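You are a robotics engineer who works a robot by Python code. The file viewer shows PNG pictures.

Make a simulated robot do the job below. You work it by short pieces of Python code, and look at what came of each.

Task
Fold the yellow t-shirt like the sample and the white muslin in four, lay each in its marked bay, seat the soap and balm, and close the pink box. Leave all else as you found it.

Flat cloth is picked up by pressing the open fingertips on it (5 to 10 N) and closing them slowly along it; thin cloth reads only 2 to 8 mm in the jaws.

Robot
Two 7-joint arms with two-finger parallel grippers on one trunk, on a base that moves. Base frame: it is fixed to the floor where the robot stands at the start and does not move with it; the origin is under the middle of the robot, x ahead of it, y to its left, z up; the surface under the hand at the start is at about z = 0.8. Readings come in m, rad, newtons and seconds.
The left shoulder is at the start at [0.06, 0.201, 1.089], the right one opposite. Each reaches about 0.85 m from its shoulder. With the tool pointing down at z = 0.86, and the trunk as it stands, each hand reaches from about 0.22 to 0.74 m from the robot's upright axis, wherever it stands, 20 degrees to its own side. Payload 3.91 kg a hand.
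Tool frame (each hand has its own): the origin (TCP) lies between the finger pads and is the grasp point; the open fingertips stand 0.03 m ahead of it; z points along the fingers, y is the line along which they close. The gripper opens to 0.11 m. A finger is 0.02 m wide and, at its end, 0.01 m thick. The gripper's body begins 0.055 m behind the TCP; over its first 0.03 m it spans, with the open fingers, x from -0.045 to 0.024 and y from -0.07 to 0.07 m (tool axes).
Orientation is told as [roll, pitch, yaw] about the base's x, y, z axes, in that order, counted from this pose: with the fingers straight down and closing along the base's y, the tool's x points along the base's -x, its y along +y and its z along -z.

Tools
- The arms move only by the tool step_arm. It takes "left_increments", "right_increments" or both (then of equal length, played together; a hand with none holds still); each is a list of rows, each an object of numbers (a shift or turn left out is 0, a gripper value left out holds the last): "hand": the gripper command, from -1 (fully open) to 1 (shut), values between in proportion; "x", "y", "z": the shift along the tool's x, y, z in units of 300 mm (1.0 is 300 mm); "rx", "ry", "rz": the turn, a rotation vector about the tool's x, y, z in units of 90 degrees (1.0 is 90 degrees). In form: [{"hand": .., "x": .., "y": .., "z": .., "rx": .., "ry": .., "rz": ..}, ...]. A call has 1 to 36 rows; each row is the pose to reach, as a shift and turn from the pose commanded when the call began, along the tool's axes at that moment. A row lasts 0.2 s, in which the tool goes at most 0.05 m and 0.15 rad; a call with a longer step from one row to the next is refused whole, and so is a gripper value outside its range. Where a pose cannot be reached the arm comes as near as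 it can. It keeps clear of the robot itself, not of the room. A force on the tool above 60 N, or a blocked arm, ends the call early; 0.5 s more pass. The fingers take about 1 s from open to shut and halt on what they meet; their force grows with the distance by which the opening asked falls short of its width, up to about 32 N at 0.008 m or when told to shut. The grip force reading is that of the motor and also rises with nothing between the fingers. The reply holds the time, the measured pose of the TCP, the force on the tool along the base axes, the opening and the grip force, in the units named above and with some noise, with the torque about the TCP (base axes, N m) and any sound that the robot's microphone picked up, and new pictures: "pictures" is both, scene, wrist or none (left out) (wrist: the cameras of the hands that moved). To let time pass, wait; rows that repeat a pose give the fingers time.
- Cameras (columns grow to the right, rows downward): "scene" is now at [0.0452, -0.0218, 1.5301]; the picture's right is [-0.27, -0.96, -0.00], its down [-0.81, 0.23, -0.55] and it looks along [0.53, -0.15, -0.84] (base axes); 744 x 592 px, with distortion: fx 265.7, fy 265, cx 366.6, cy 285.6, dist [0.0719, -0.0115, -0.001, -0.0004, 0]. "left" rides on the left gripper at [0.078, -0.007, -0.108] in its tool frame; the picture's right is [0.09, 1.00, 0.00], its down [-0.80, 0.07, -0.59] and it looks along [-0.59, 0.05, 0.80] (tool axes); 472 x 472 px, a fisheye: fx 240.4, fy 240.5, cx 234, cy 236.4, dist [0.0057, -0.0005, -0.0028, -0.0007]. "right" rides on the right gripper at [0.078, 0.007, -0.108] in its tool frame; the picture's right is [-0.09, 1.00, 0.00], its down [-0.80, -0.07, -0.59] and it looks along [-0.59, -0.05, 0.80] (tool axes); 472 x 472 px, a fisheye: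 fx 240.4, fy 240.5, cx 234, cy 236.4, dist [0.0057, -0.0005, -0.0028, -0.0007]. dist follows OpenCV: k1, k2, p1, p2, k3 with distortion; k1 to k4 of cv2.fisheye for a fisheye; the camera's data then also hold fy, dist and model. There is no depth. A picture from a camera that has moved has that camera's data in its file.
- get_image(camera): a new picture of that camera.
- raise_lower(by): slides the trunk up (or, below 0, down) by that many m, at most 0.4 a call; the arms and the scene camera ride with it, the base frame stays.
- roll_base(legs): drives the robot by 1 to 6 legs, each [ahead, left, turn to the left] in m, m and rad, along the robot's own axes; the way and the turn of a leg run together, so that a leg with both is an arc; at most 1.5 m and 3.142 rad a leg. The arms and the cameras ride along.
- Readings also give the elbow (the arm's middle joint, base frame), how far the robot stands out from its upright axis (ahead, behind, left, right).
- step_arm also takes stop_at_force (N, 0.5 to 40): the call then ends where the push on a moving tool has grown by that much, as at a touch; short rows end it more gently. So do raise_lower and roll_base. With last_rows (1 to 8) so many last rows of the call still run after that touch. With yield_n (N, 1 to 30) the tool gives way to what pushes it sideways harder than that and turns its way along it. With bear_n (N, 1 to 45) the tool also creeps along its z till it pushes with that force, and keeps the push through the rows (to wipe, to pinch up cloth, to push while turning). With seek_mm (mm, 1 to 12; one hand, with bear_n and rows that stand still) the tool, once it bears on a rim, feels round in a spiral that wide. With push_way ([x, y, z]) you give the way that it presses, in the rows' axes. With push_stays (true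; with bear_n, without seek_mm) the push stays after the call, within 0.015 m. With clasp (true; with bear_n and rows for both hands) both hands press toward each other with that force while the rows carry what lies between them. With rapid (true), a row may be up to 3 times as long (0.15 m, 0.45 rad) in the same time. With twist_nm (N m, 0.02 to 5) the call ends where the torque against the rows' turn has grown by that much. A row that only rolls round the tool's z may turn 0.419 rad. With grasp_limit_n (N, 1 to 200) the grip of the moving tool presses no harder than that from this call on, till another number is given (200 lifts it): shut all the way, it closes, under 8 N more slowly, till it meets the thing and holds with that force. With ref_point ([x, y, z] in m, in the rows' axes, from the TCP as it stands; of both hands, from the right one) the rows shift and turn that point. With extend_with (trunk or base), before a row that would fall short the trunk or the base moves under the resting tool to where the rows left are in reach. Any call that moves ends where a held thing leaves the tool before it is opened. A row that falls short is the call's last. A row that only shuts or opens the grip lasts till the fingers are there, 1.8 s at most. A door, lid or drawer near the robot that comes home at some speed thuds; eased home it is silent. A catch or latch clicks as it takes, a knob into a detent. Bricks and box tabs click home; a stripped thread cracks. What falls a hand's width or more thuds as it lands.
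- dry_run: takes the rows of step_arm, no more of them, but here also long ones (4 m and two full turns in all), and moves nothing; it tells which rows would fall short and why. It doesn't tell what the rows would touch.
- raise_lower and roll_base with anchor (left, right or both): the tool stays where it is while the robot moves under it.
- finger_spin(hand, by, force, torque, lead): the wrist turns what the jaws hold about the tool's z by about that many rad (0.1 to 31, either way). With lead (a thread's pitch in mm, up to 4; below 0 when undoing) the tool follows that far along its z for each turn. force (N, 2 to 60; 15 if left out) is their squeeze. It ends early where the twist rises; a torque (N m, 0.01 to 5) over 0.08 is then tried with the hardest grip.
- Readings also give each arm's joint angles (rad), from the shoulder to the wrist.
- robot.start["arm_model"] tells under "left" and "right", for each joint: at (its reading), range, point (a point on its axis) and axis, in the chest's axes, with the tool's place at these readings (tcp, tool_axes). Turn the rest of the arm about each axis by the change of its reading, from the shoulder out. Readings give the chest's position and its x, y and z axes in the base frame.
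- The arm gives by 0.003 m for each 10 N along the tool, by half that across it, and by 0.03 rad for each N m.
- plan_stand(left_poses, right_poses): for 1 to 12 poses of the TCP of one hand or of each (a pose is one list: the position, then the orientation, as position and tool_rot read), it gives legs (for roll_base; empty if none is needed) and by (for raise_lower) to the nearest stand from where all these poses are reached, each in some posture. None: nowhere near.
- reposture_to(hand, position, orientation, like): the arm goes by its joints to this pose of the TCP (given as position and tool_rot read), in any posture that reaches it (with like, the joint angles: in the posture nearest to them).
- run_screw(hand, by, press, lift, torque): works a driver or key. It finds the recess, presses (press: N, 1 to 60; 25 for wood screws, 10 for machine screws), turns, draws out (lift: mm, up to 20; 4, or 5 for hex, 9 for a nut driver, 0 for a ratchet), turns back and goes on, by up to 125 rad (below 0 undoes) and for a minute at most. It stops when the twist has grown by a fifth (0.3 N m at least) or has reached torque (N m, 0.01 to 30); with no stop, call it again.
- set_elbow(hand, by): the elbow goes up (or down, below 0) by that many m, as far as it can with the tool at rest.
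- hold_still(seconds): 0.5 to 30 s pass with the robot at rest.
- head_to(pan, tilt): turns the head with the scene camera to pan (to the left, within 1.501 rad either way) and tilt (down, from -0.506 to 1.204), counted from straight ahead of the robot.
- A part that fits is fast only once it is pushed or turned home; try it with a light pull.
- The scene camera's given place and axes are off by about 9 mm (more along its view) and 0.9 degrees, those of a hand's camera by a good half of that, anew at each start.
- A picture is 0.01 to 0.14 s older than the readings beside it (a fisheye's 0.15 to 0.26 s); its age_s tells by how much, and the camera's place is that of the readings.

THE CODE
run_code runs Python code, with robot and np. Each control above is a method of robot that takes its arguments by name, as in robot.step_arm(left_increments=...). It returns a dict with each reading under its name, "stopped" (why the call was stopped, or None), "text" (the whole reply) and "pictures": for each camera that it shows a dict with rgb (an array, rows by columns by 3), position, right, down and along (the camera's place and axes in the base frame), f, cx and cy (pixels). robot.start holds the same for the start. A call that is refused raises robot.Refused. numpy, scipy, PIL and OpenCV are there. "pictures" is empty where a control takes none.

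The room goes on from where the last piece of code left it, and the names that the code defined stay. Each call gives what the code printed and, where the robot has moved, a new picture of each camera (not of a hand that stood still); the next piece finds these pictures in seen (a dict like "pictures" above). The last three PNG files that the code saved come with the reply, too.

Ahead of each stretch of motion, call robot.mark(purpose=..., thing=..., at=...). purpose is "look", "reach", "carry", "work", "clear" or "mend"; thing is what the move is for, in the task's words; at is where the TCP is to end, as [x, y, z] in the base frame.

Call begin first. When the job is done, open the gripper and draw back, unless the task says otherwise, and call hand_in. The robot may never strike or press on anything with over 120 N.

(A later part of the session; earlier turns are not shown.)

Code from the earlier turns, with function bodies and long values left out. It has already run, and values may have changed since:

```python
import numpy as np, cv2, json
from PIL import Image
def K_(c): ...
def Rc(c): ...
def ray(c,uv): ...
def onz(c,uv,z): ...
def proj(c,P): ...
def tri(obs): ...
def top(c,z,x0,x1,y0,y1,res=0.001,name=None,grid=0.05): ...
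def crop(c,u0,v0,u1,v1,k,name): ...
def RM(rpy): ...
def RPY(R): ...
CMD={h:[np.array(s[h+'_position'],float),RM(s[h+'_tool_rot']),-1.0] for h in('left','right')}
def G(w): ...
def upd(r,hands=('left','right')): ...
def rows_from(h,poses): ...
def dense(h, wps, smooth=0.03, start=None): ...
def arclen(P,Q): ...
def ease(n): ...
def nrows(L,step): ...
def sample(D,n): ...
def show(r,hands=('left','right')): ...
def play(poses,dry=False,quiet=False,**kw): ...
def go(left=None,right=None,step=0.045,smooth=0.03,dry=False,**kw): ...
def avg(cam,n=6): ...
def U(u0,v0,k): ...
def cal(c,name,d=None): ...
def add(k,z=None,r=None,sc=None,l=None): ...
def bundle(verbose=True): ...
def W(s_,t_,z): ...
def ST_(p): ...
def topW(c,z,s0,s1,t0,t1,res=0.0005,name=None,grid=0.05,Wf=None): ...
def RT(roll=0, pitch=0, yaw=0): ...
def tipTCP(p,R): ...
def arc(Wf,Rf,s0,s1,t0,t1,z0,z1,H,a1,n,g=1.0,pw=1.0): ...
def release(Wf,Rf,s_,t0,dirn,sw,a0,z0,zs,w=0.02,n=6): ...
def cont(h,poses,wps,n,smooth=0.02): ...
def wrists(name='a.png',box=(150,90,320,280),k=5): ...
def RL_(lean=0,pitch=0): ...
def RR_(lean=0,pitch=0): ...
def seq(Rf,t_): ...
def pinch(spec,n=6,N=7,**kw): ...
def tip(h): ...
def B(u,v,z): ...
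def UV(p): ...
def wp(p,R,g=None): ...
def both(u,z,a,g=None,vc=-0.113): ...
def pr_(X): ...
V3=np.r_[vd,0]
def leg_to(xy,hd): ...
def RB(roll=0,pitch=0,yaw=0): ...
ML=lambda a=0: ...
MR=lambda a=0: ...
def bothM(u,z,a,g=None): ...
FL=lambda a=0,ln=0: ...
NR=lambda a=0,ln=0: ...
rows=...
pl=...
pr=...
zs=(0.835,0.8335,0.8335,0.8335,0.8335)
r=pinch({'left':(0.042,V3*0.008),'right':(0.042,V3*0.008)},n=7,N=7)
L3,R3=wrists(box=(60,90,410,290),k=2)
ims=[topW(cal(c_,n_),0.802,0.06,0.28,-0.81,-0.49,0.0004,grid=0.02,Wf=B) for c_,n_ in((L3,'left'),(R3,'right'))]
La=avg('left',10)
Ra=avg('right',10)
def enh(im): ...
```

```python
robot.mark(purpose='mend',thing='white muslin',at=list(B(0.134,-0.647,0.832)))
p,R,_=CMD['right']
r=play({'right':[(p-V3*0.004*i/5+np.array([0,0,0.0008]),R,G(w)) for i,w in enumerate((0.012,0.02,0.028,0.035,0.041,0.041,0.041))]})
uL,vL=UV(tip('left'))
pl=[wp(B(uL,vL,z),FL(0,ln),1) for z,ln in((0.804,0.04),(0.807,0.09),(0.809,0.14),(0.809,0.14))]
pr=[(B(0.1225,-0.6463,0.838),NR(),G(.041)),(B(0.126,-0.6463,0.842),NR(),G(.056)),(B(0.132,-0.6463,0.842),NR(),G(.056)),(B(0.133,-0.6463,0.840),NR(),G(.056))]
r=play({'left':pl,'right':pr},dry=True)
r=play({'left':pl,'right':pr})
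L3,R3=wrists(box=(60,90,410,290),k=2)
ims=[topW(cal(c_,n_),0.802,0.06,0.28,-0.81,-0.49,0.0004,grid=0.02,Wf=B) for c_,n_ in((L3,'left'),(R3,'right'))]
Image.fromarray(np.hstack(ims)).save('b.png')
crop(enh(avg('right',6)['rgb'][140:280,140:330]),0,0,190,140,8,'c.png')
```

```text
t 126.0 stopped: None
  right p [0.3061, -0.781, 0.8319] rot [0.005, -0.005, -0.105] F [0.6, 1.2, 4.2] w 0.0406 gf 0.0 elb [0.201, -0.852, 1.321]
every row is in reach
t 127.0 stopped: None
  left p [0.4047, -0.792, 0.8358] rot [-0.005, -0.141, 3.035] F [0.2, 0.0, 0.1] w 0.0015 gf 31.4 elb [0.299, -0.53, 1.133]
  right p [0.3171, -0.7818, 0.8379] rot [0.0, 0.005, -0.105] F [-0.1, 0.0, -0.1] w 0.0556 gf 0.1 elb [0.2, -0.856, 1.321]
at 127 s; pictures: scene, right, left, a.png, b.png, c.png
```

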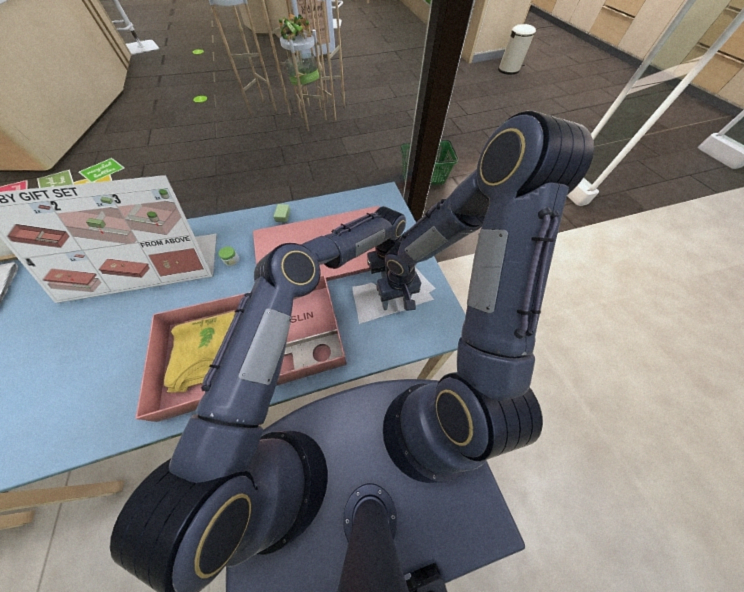

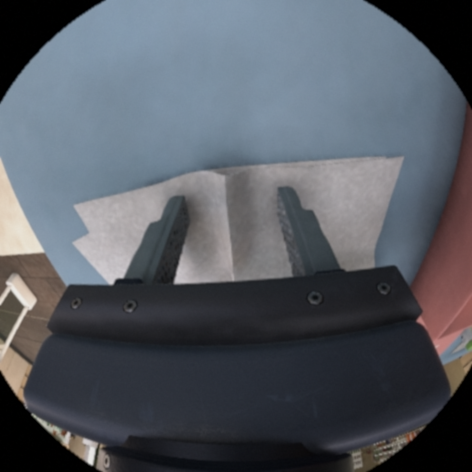

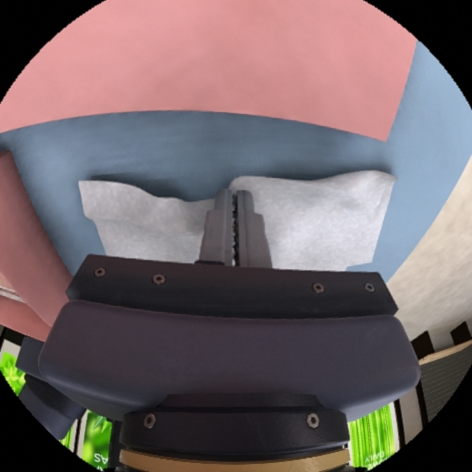

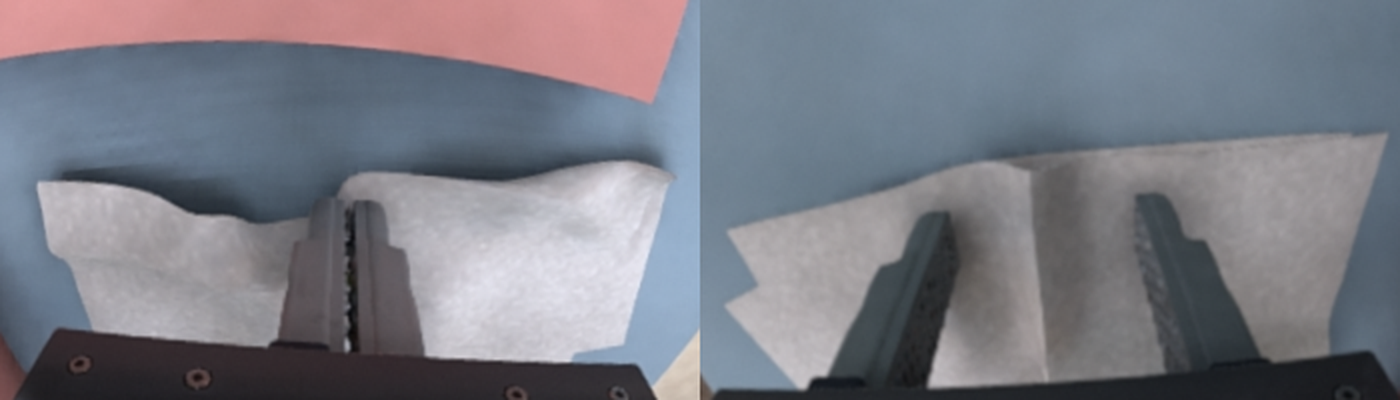

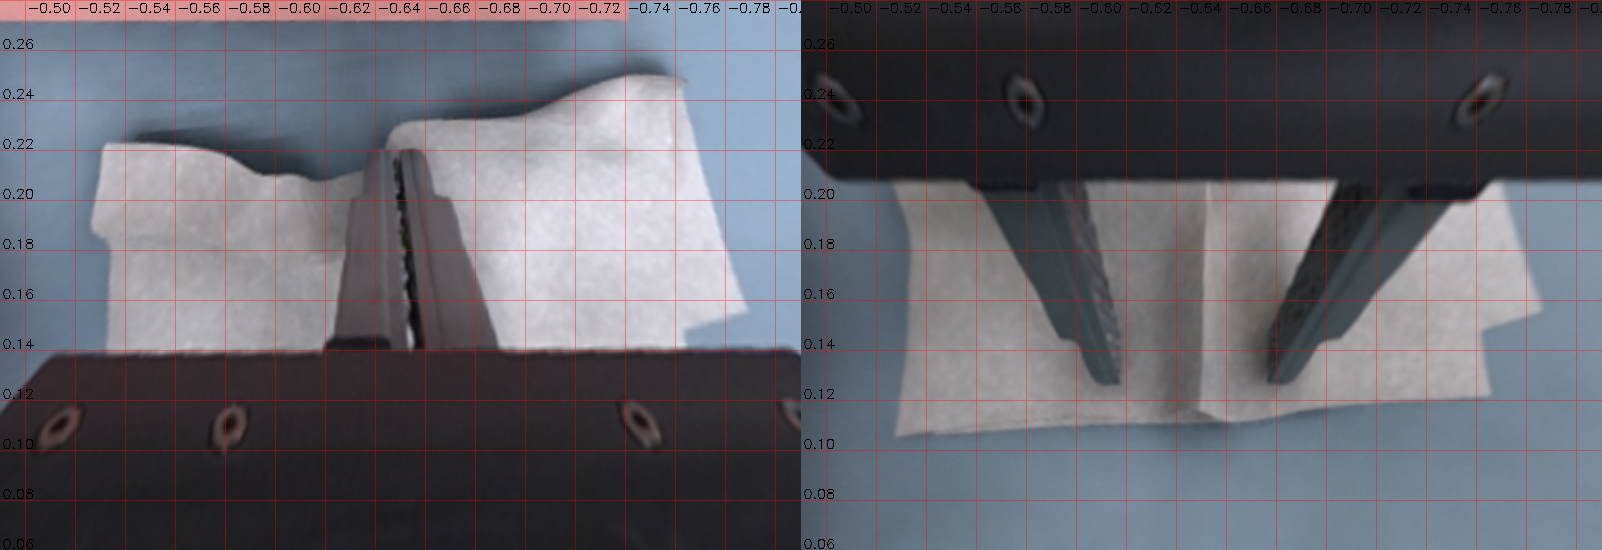

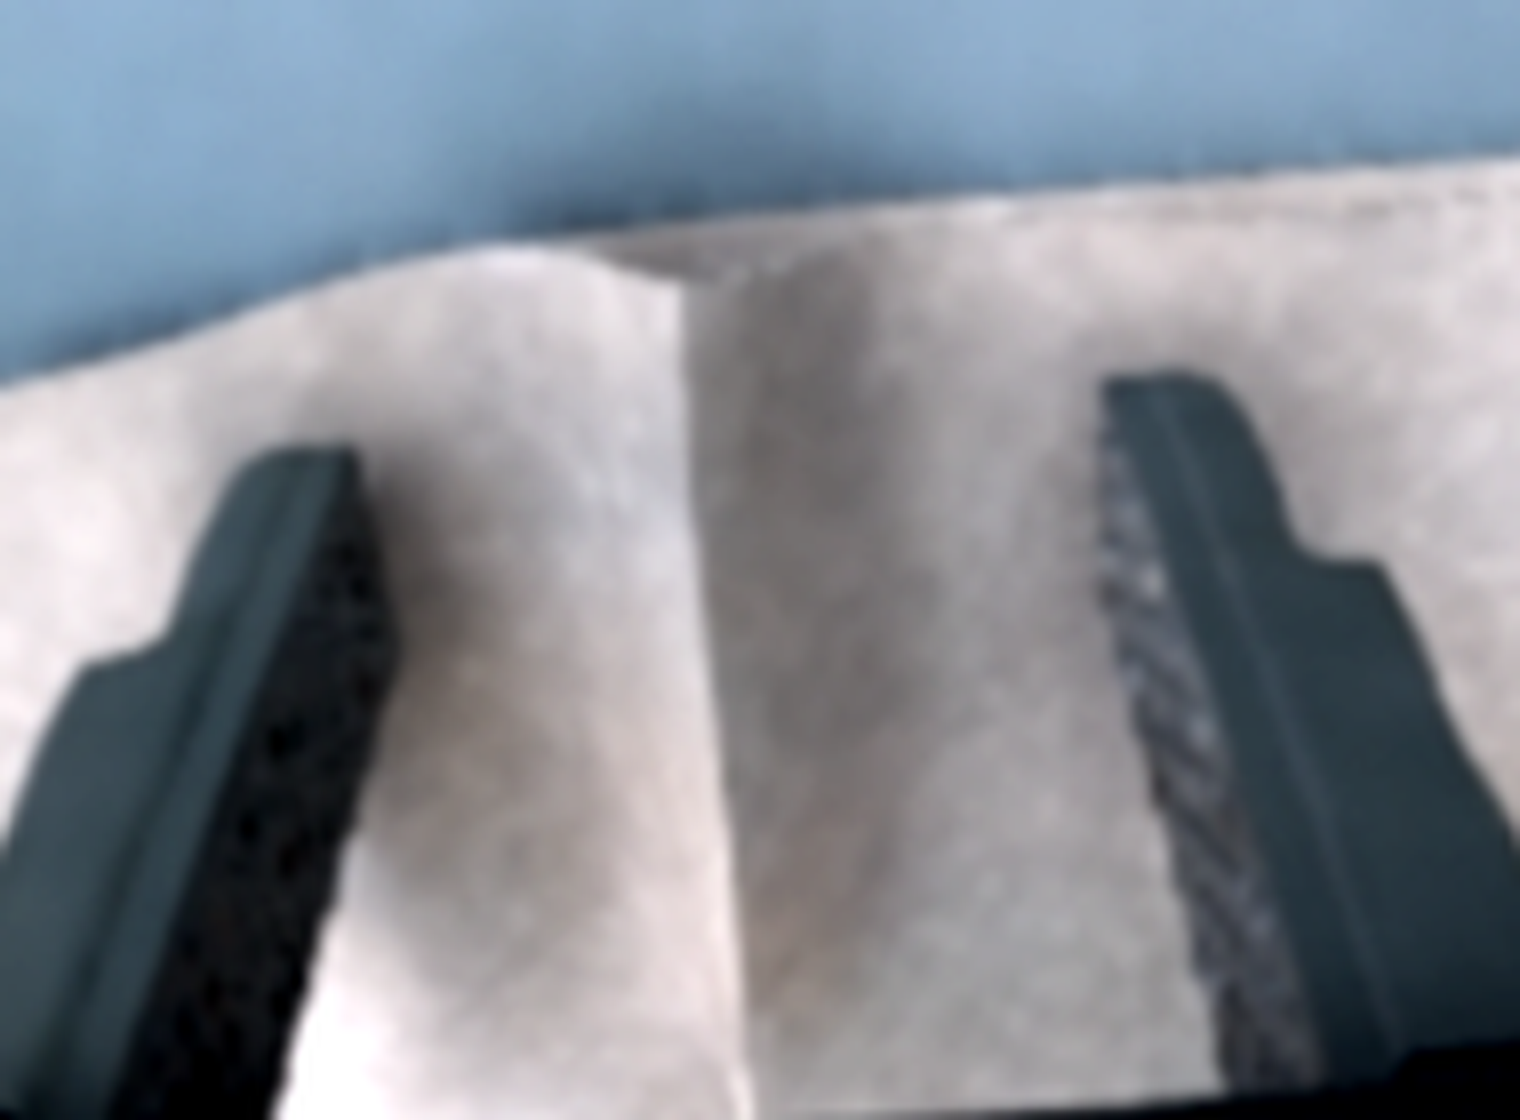

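```python
robot.mark(purpose='mend',thing='white muslin',at=list(B(0.133,-0.647,0.832)))
r=play({'right':[(B(0.133,-0.648,z),NR(),G(.056)) for z in (0.835,0.8325,0.8325,0.8325,0.8325)]},bear_n=10)
r=pinch({'right':(0.056,V3*0.004)},n=12,N=10)
L3,R3=wrists(box=(60,90,410,290),k=2)
ims=[topW(cal(c_,n_),0.802,0.06,0.28,-0.81,-0.49,0.0004,grid=0.02,Wf=B) for c_,n_ in((L3,'left'),(R3,'right'))]
Image.fromarray(np.hstack(ims)).save('b.png')
crop(enh(avg('right',6)['rgb'][140:280,140:330]),0,0,190,140,8,'c.png')
```

```text
t 128.3 stopped: None
  right p [0.3164, -0.7829, 0.8316] rot [0.0, 0.007, -0.105] F [-0.9, 0.0, 11.6] w 0.0557 gf 0.1 elb [0.204, -0.855, 1.317]
t 134.5 stopped: None
  right p [0.317, -0.7799, 0.8317] rot [-0.003, 0.005, -0.11] F [0.0, -2.3, 8.1] w 0.0028 gf 31.7 elb [0.206, -0.851, 1.317]
at 135 s; pictures: scene, right, a.png, b.png, c.png
```

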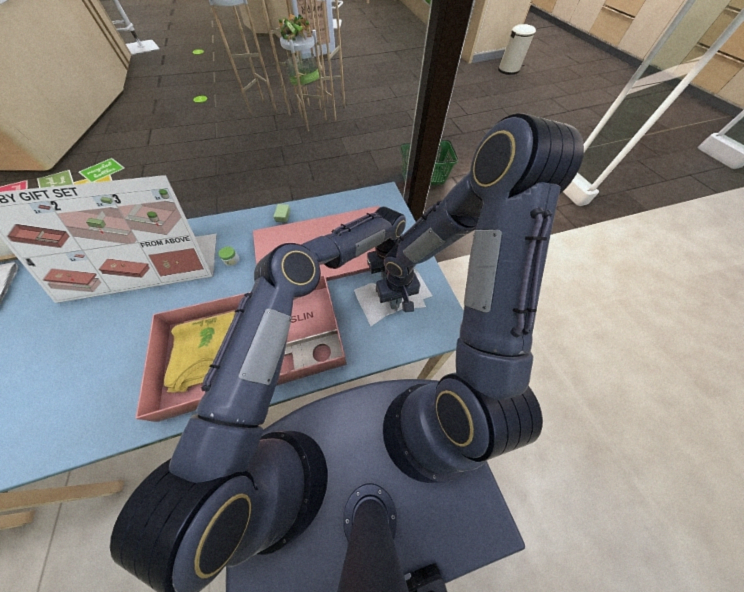

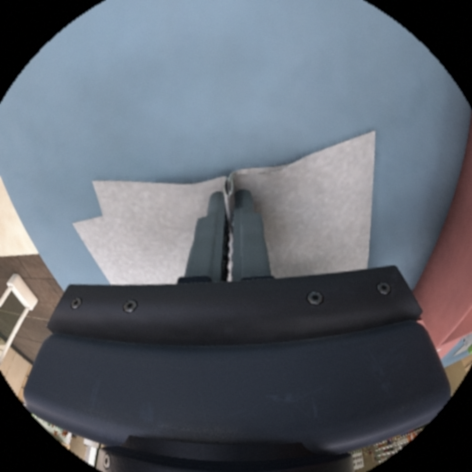

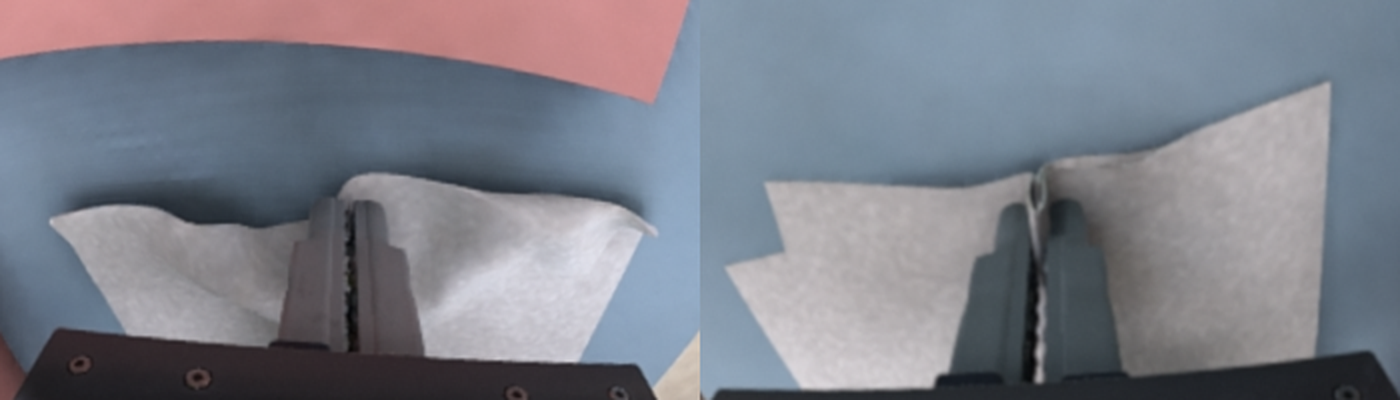

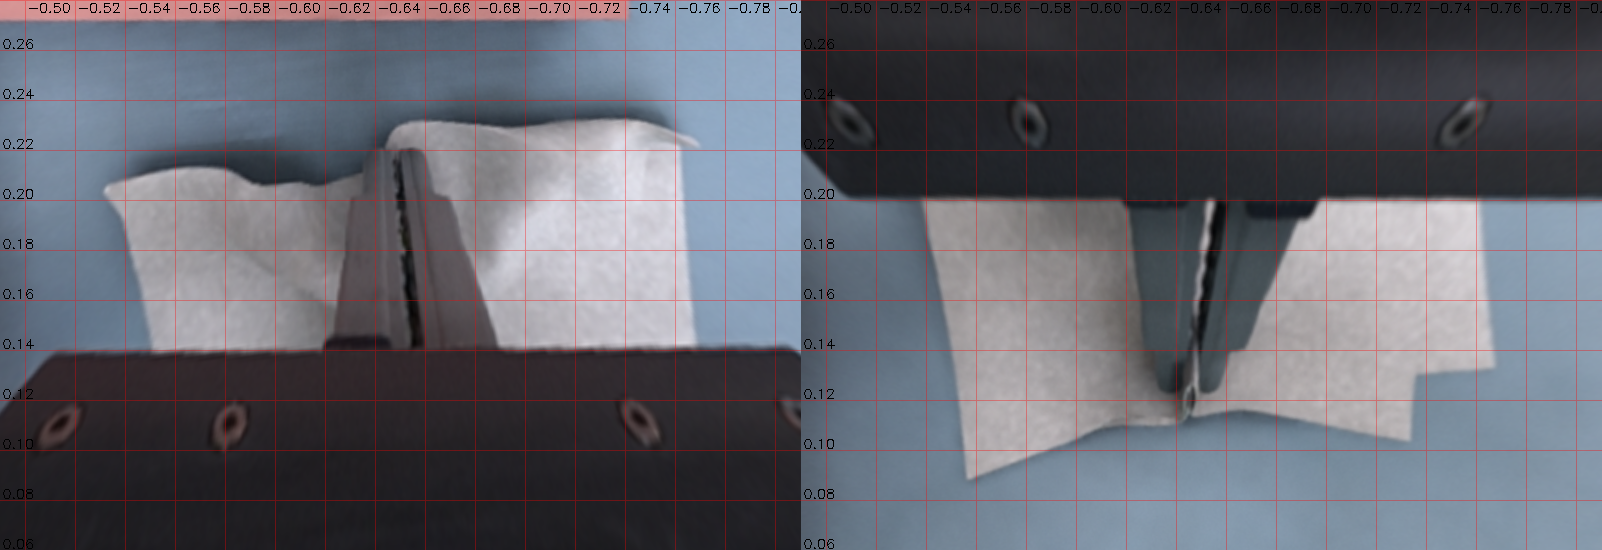

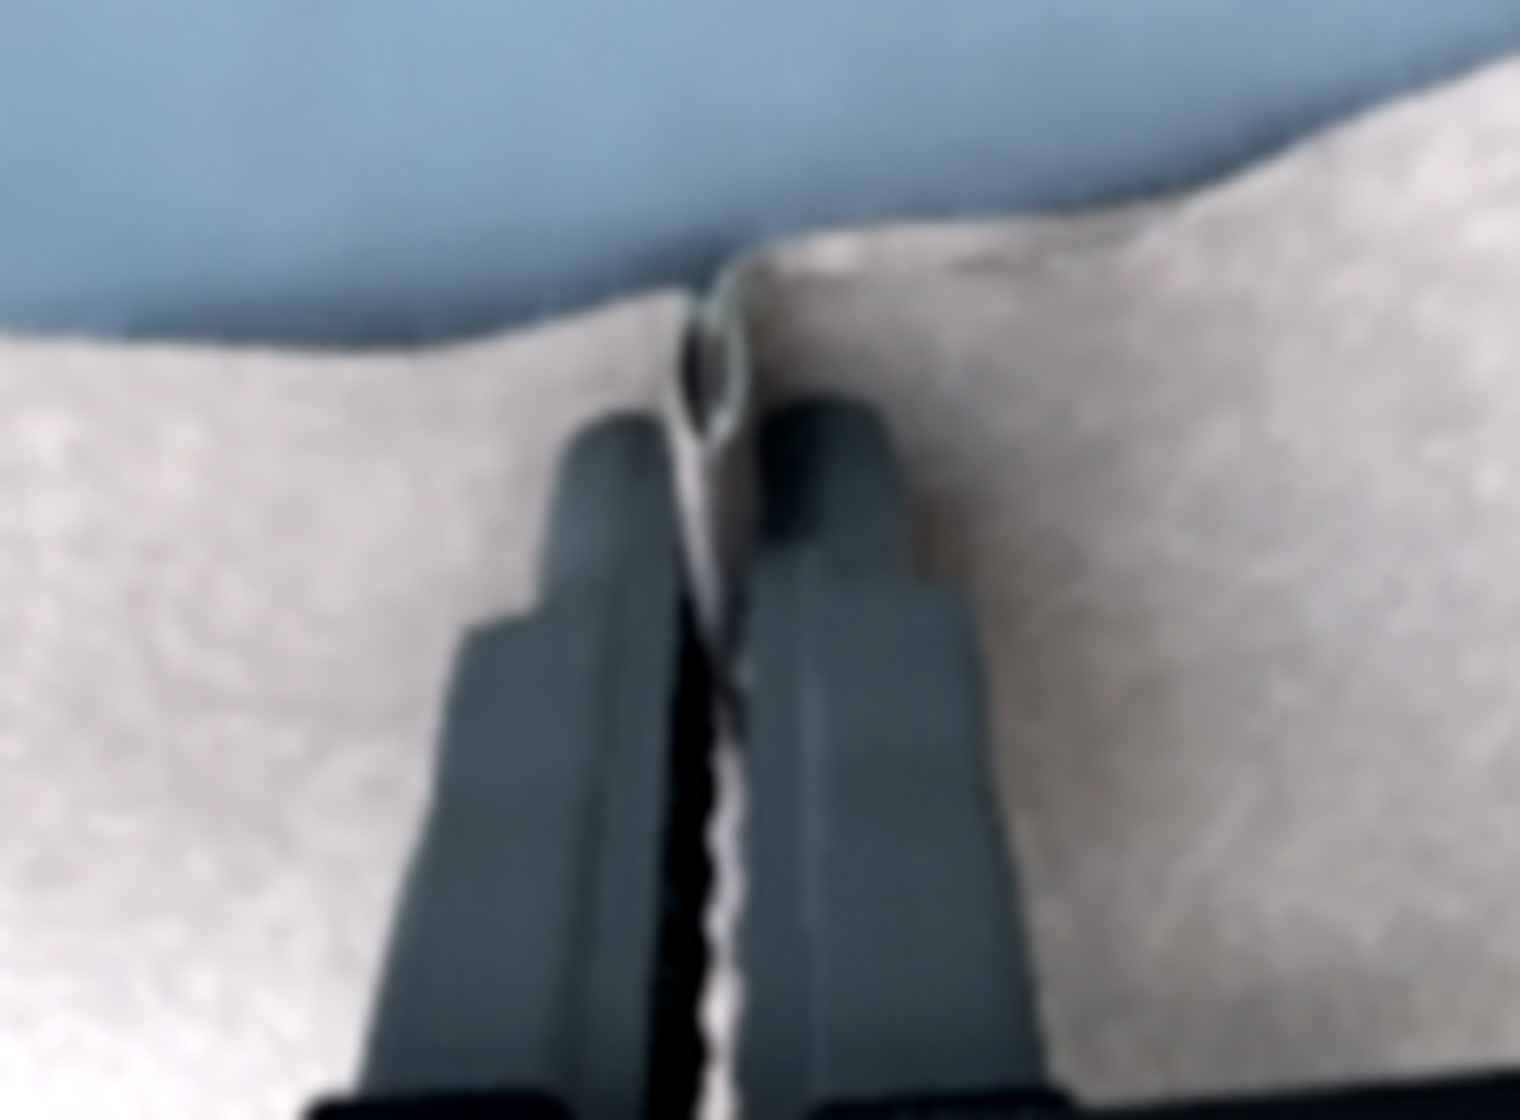

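```python
robot.mark(purpose='mend',thing='white muslin',at=list(B(0.133,-0.657,0.838)))
p,R,_=CMD['right']
ws_=(0.013,0.023,0.033,0.043,0.053,0.063,0.072,0.072,0.072)
r=play({'right':[(p-V3*0.007*min(1,(i+1)/7)+np.array([0,0,0.0005]),R,G(w)) for i,w in enumerate(ws_)]})
R3=robot.get_image(camera='right')['pictures']['right'];L3=robot.get_image(camera='left')['pictures']['left']
ims=[topW(cal(c_,n_),0.802,0.06,0.28,-0.81,-0.49,0.0004,grid=0.02,Wf=B) for c_,n_ in((L3,'left'),(R3,'right'))]
Image.fromarray(np.hstack(ims)).save('b.png')
crop(enh(avg('right',6)['rgb'][130:290,50:420]),0,0,370,160,4,'c.png');print(UV(tip('right')))
```

```text
t 136.4 stopped: None
  right p [0.3164, -0.7856, 0.8317] rot [0.002, 0.003, -0.106] F [0.4, 2.0, 7.5] w 0.0711 gf 0.1 elb [0.203, -0.856, 1.317]
[ 0.1327 -0.6517]
at 136 s; pictures: scene, right, b.png, c.png
```

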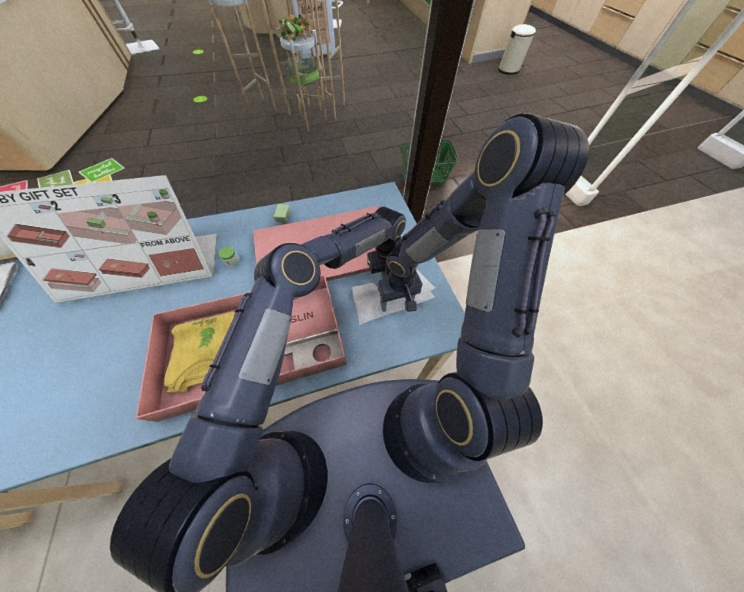

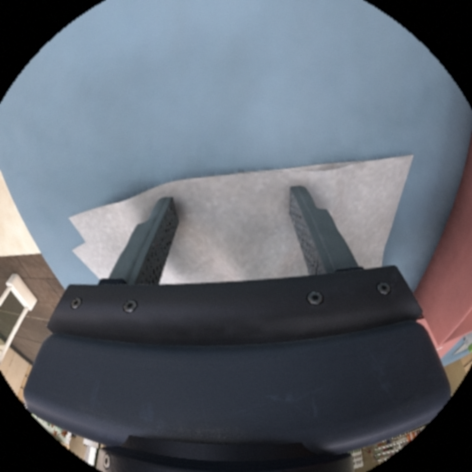

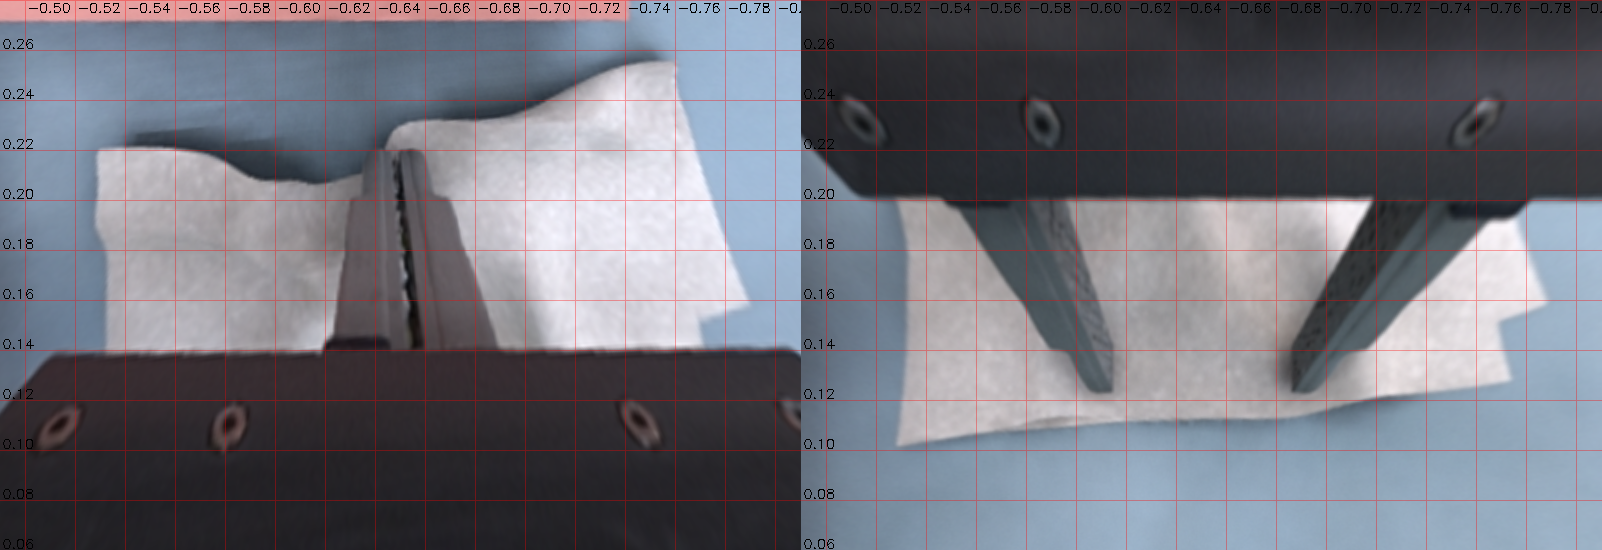

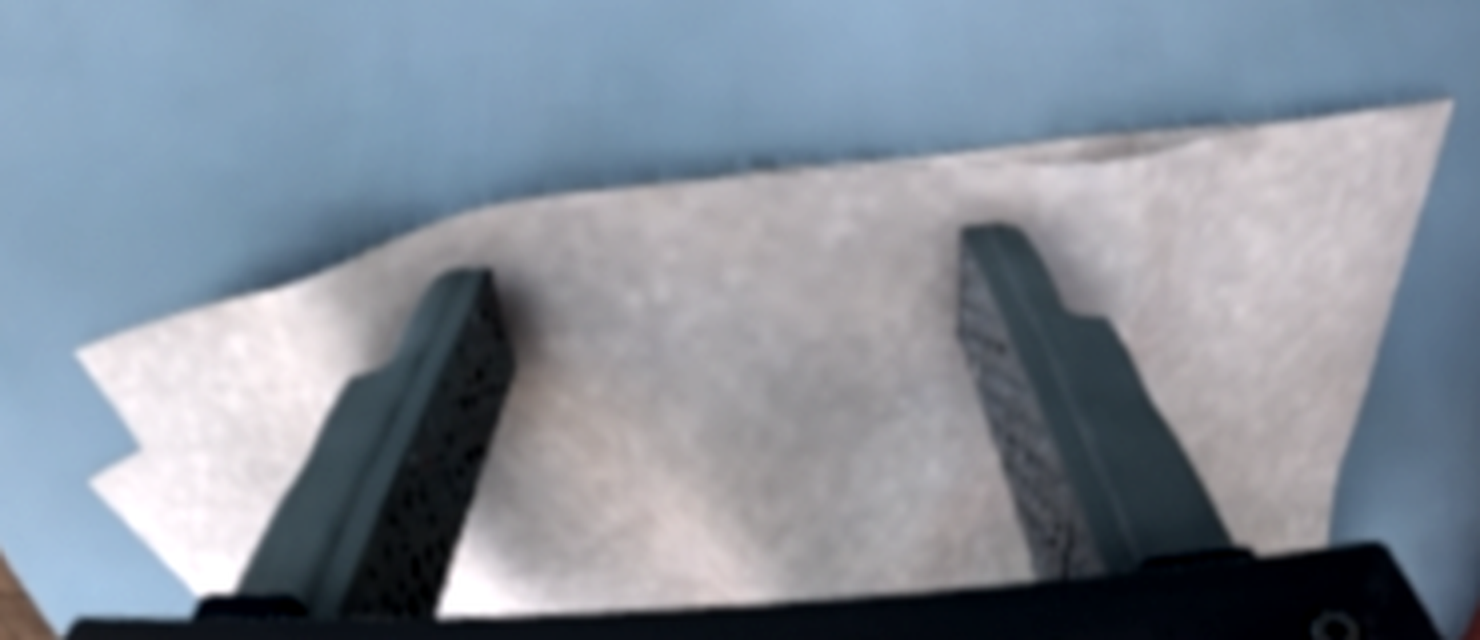

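```python
robot.mark(purpose='mend',thing='white muslin',at=list(B(0.134,-0.656,0.832)))
r=play({'right':[(B(0.133,-0.652,0.839),NR(),G(.071)),(B(0.134,-0.656,0.841),NR(),G(.058)),(B(0.134,-0.659,0.839),NR(),G(.058))]},quiet=True)
r=play({'right':[(B(0.134,-0.659,z),NR(),G(.058)) for z in (0.835,0.8325,0.8325,0.8325,0.8325)]},bear_n=10)
R3a=robot.get_image(camera='right')['pictures']['right']
r=pinch({'right':(0.058,V3*0.009)},n=12,N=10)
L3,R3=wrists(box=(60,90,410,290),k=2)
ims=[topW(cal(c_,n_),0.802,0.06,0.28,-0.81,-0.49,0.0004,grid=0.02,Wf=B) for c_,n_ in((L3,'left'),(R3,'right'),(R3a,'right'))]
Image.fromarray(np.vstack([np.hstack(ims[:2]),np.hstack([ims[2]*0,ims[2]])])).save('b.png')
crop(enh(avg('right',6)['rgb'][140:280,140:330]),0,0,190,140,6,'c.png');print(UV(tip('right')))
```

```text
t 138.8 stopped: None
  right p [0.3163, -0.7942, 0.8317] rot [0.0, -0.002, -0.106] F [-1.8, -0.4, 10.8] w 0.0577 gf 0.1 elb [0.2, -0.8611, 1.317]
t 147.6 stopped: None
  right p [0.318, -0.7847, 0.8317] rot [0.002, -0.002, -0.103] F [0.5, -1.4, 9.9] w 0.0022 gf 32.0 elb [0.204, -0.854, 1.318]
[ 0.1344 -0.6492]
at 148 s; pictures: scene, right, a.png, b.png, c.png
```

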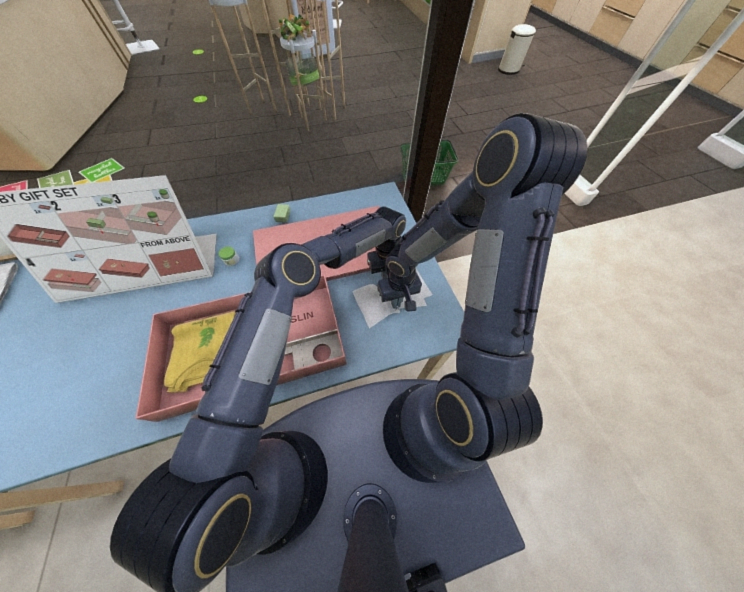

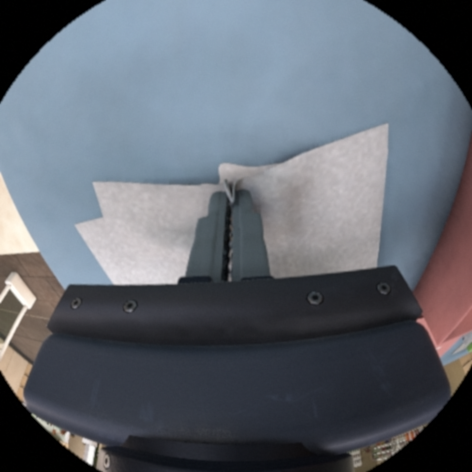

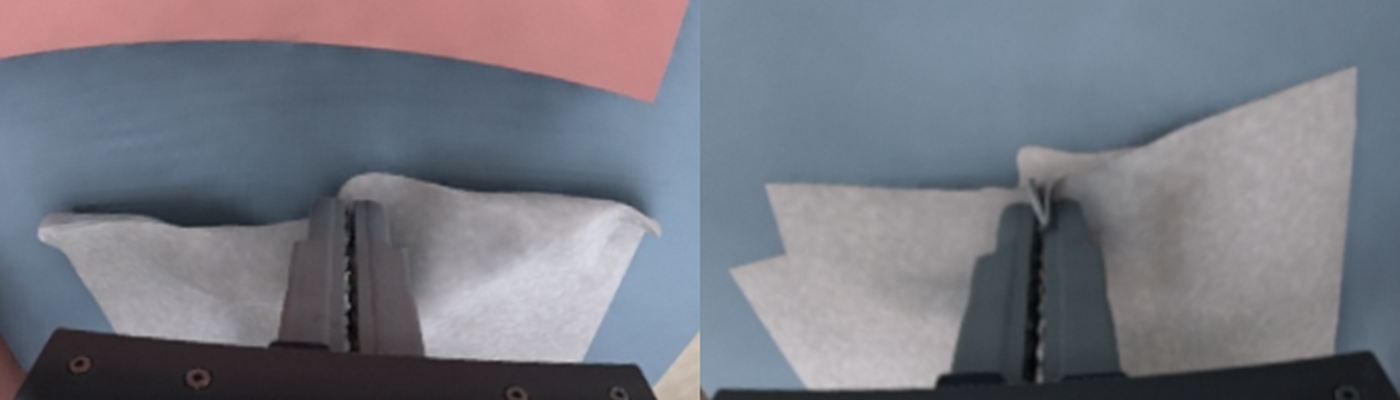

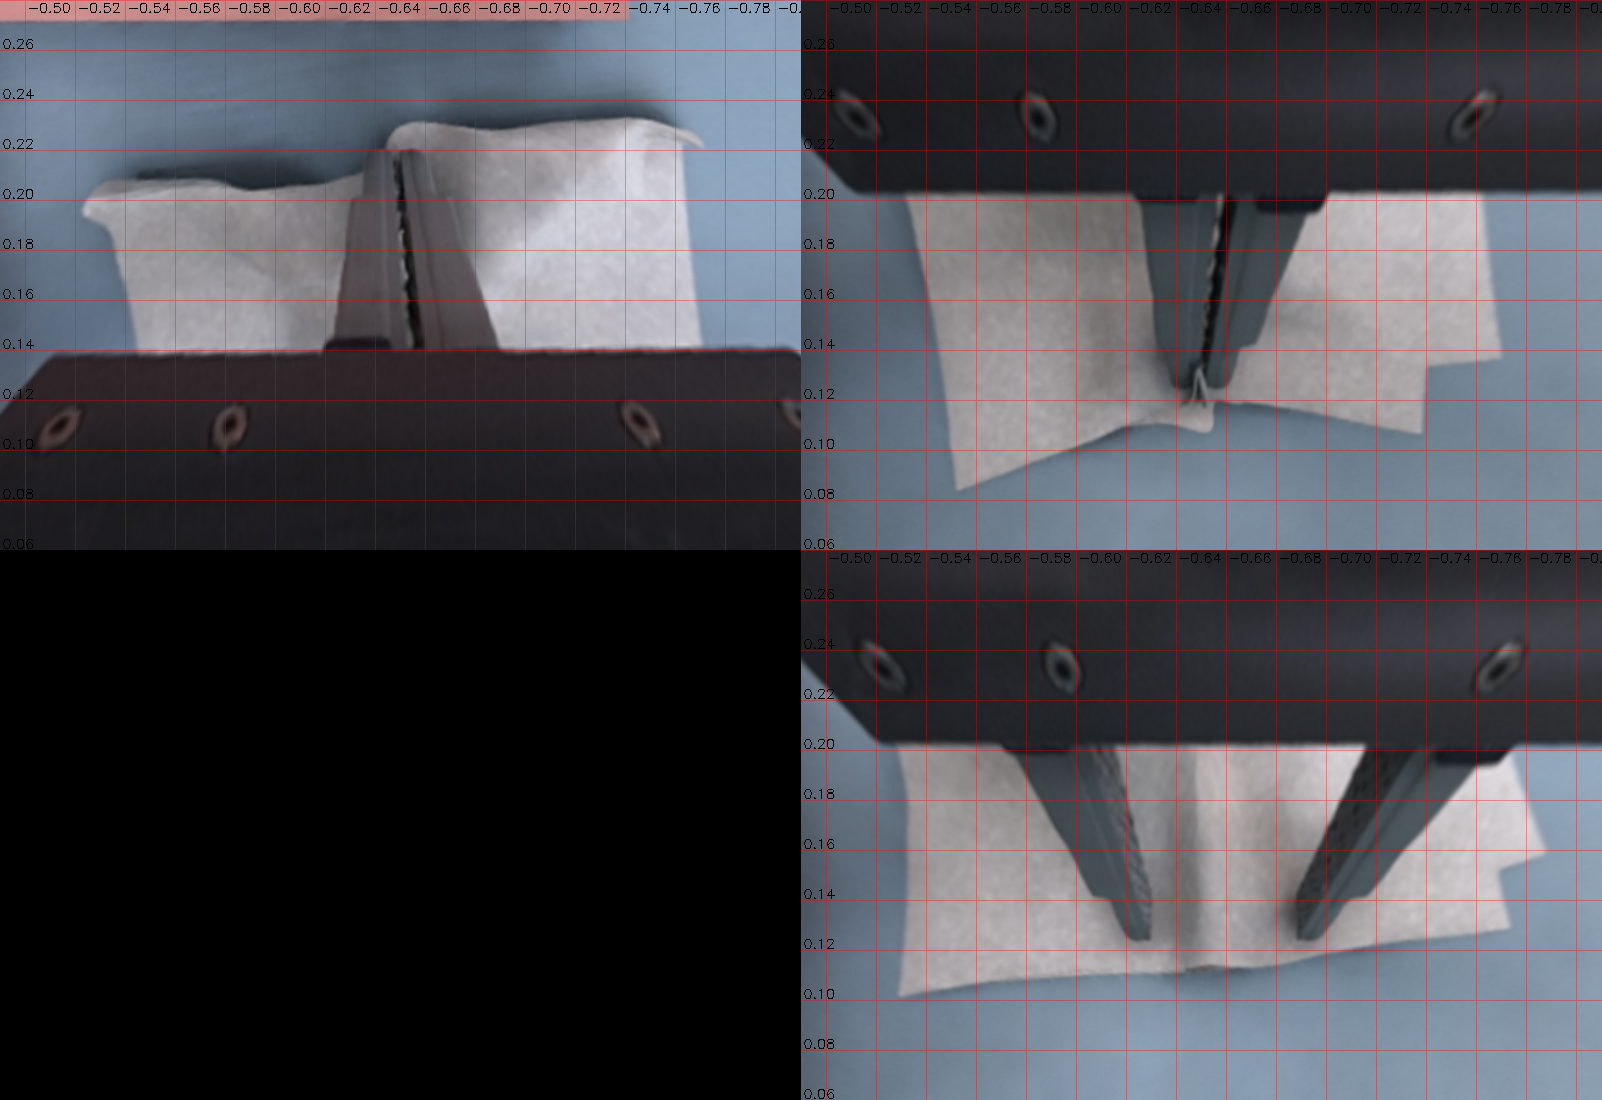

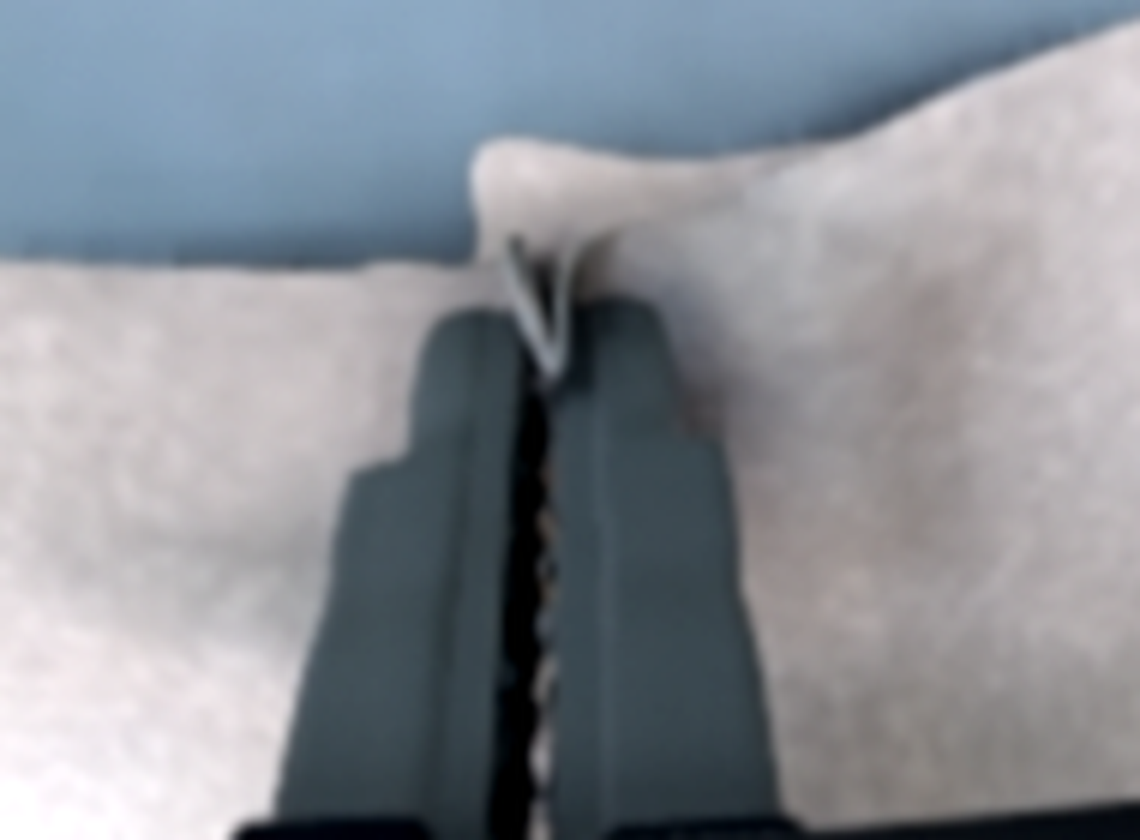

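```python
uL,vL=UV(tip('left'));uR,vR=UV(tip('right'))
robot.mark(purpose='mend',thing='white muslin',at=list(B(uR,vR,0.848)))
r=play({'left':[wp(B(uL,vL,z),FL(0,0.14),1) for z in(0.813,0.819,0.825,0.828)],'right':[wp(B(uR,vR,z),NR(),1) for z in(0.806,0.811,0.816,0.819)]})
L3,R3=wrists(box=(60,90,410,290),k=2)
crop(enh(avg('right',6)['rgb'][130:270,140:330]),0,0,190,140,7,'c.png')
crop(enh(avg('scene',10)['rgb'][265:335,345:445]),0,0,100,70,12,'b.png')
```

```text
t 148.8 stopped: None
  left p [0.4049, -0.7922, 0.8546] rot [-0.007, -0.141, 3.035] F [-2.0, 0.1, -0.7] w 0.0015 gf 32.0 elb [0.298, -0.528, 1.144]
  right p [0.3183, -0.785, 0.8463] rot [0.002, -0.003, -0.11] F [1.7, -0.4, 0.5] w 0.0022 gf 31.9 elb [0.192, -0.857, 1.327]
at 149 s; pictures: scene, right, left, a.png, c.png, b.png
```

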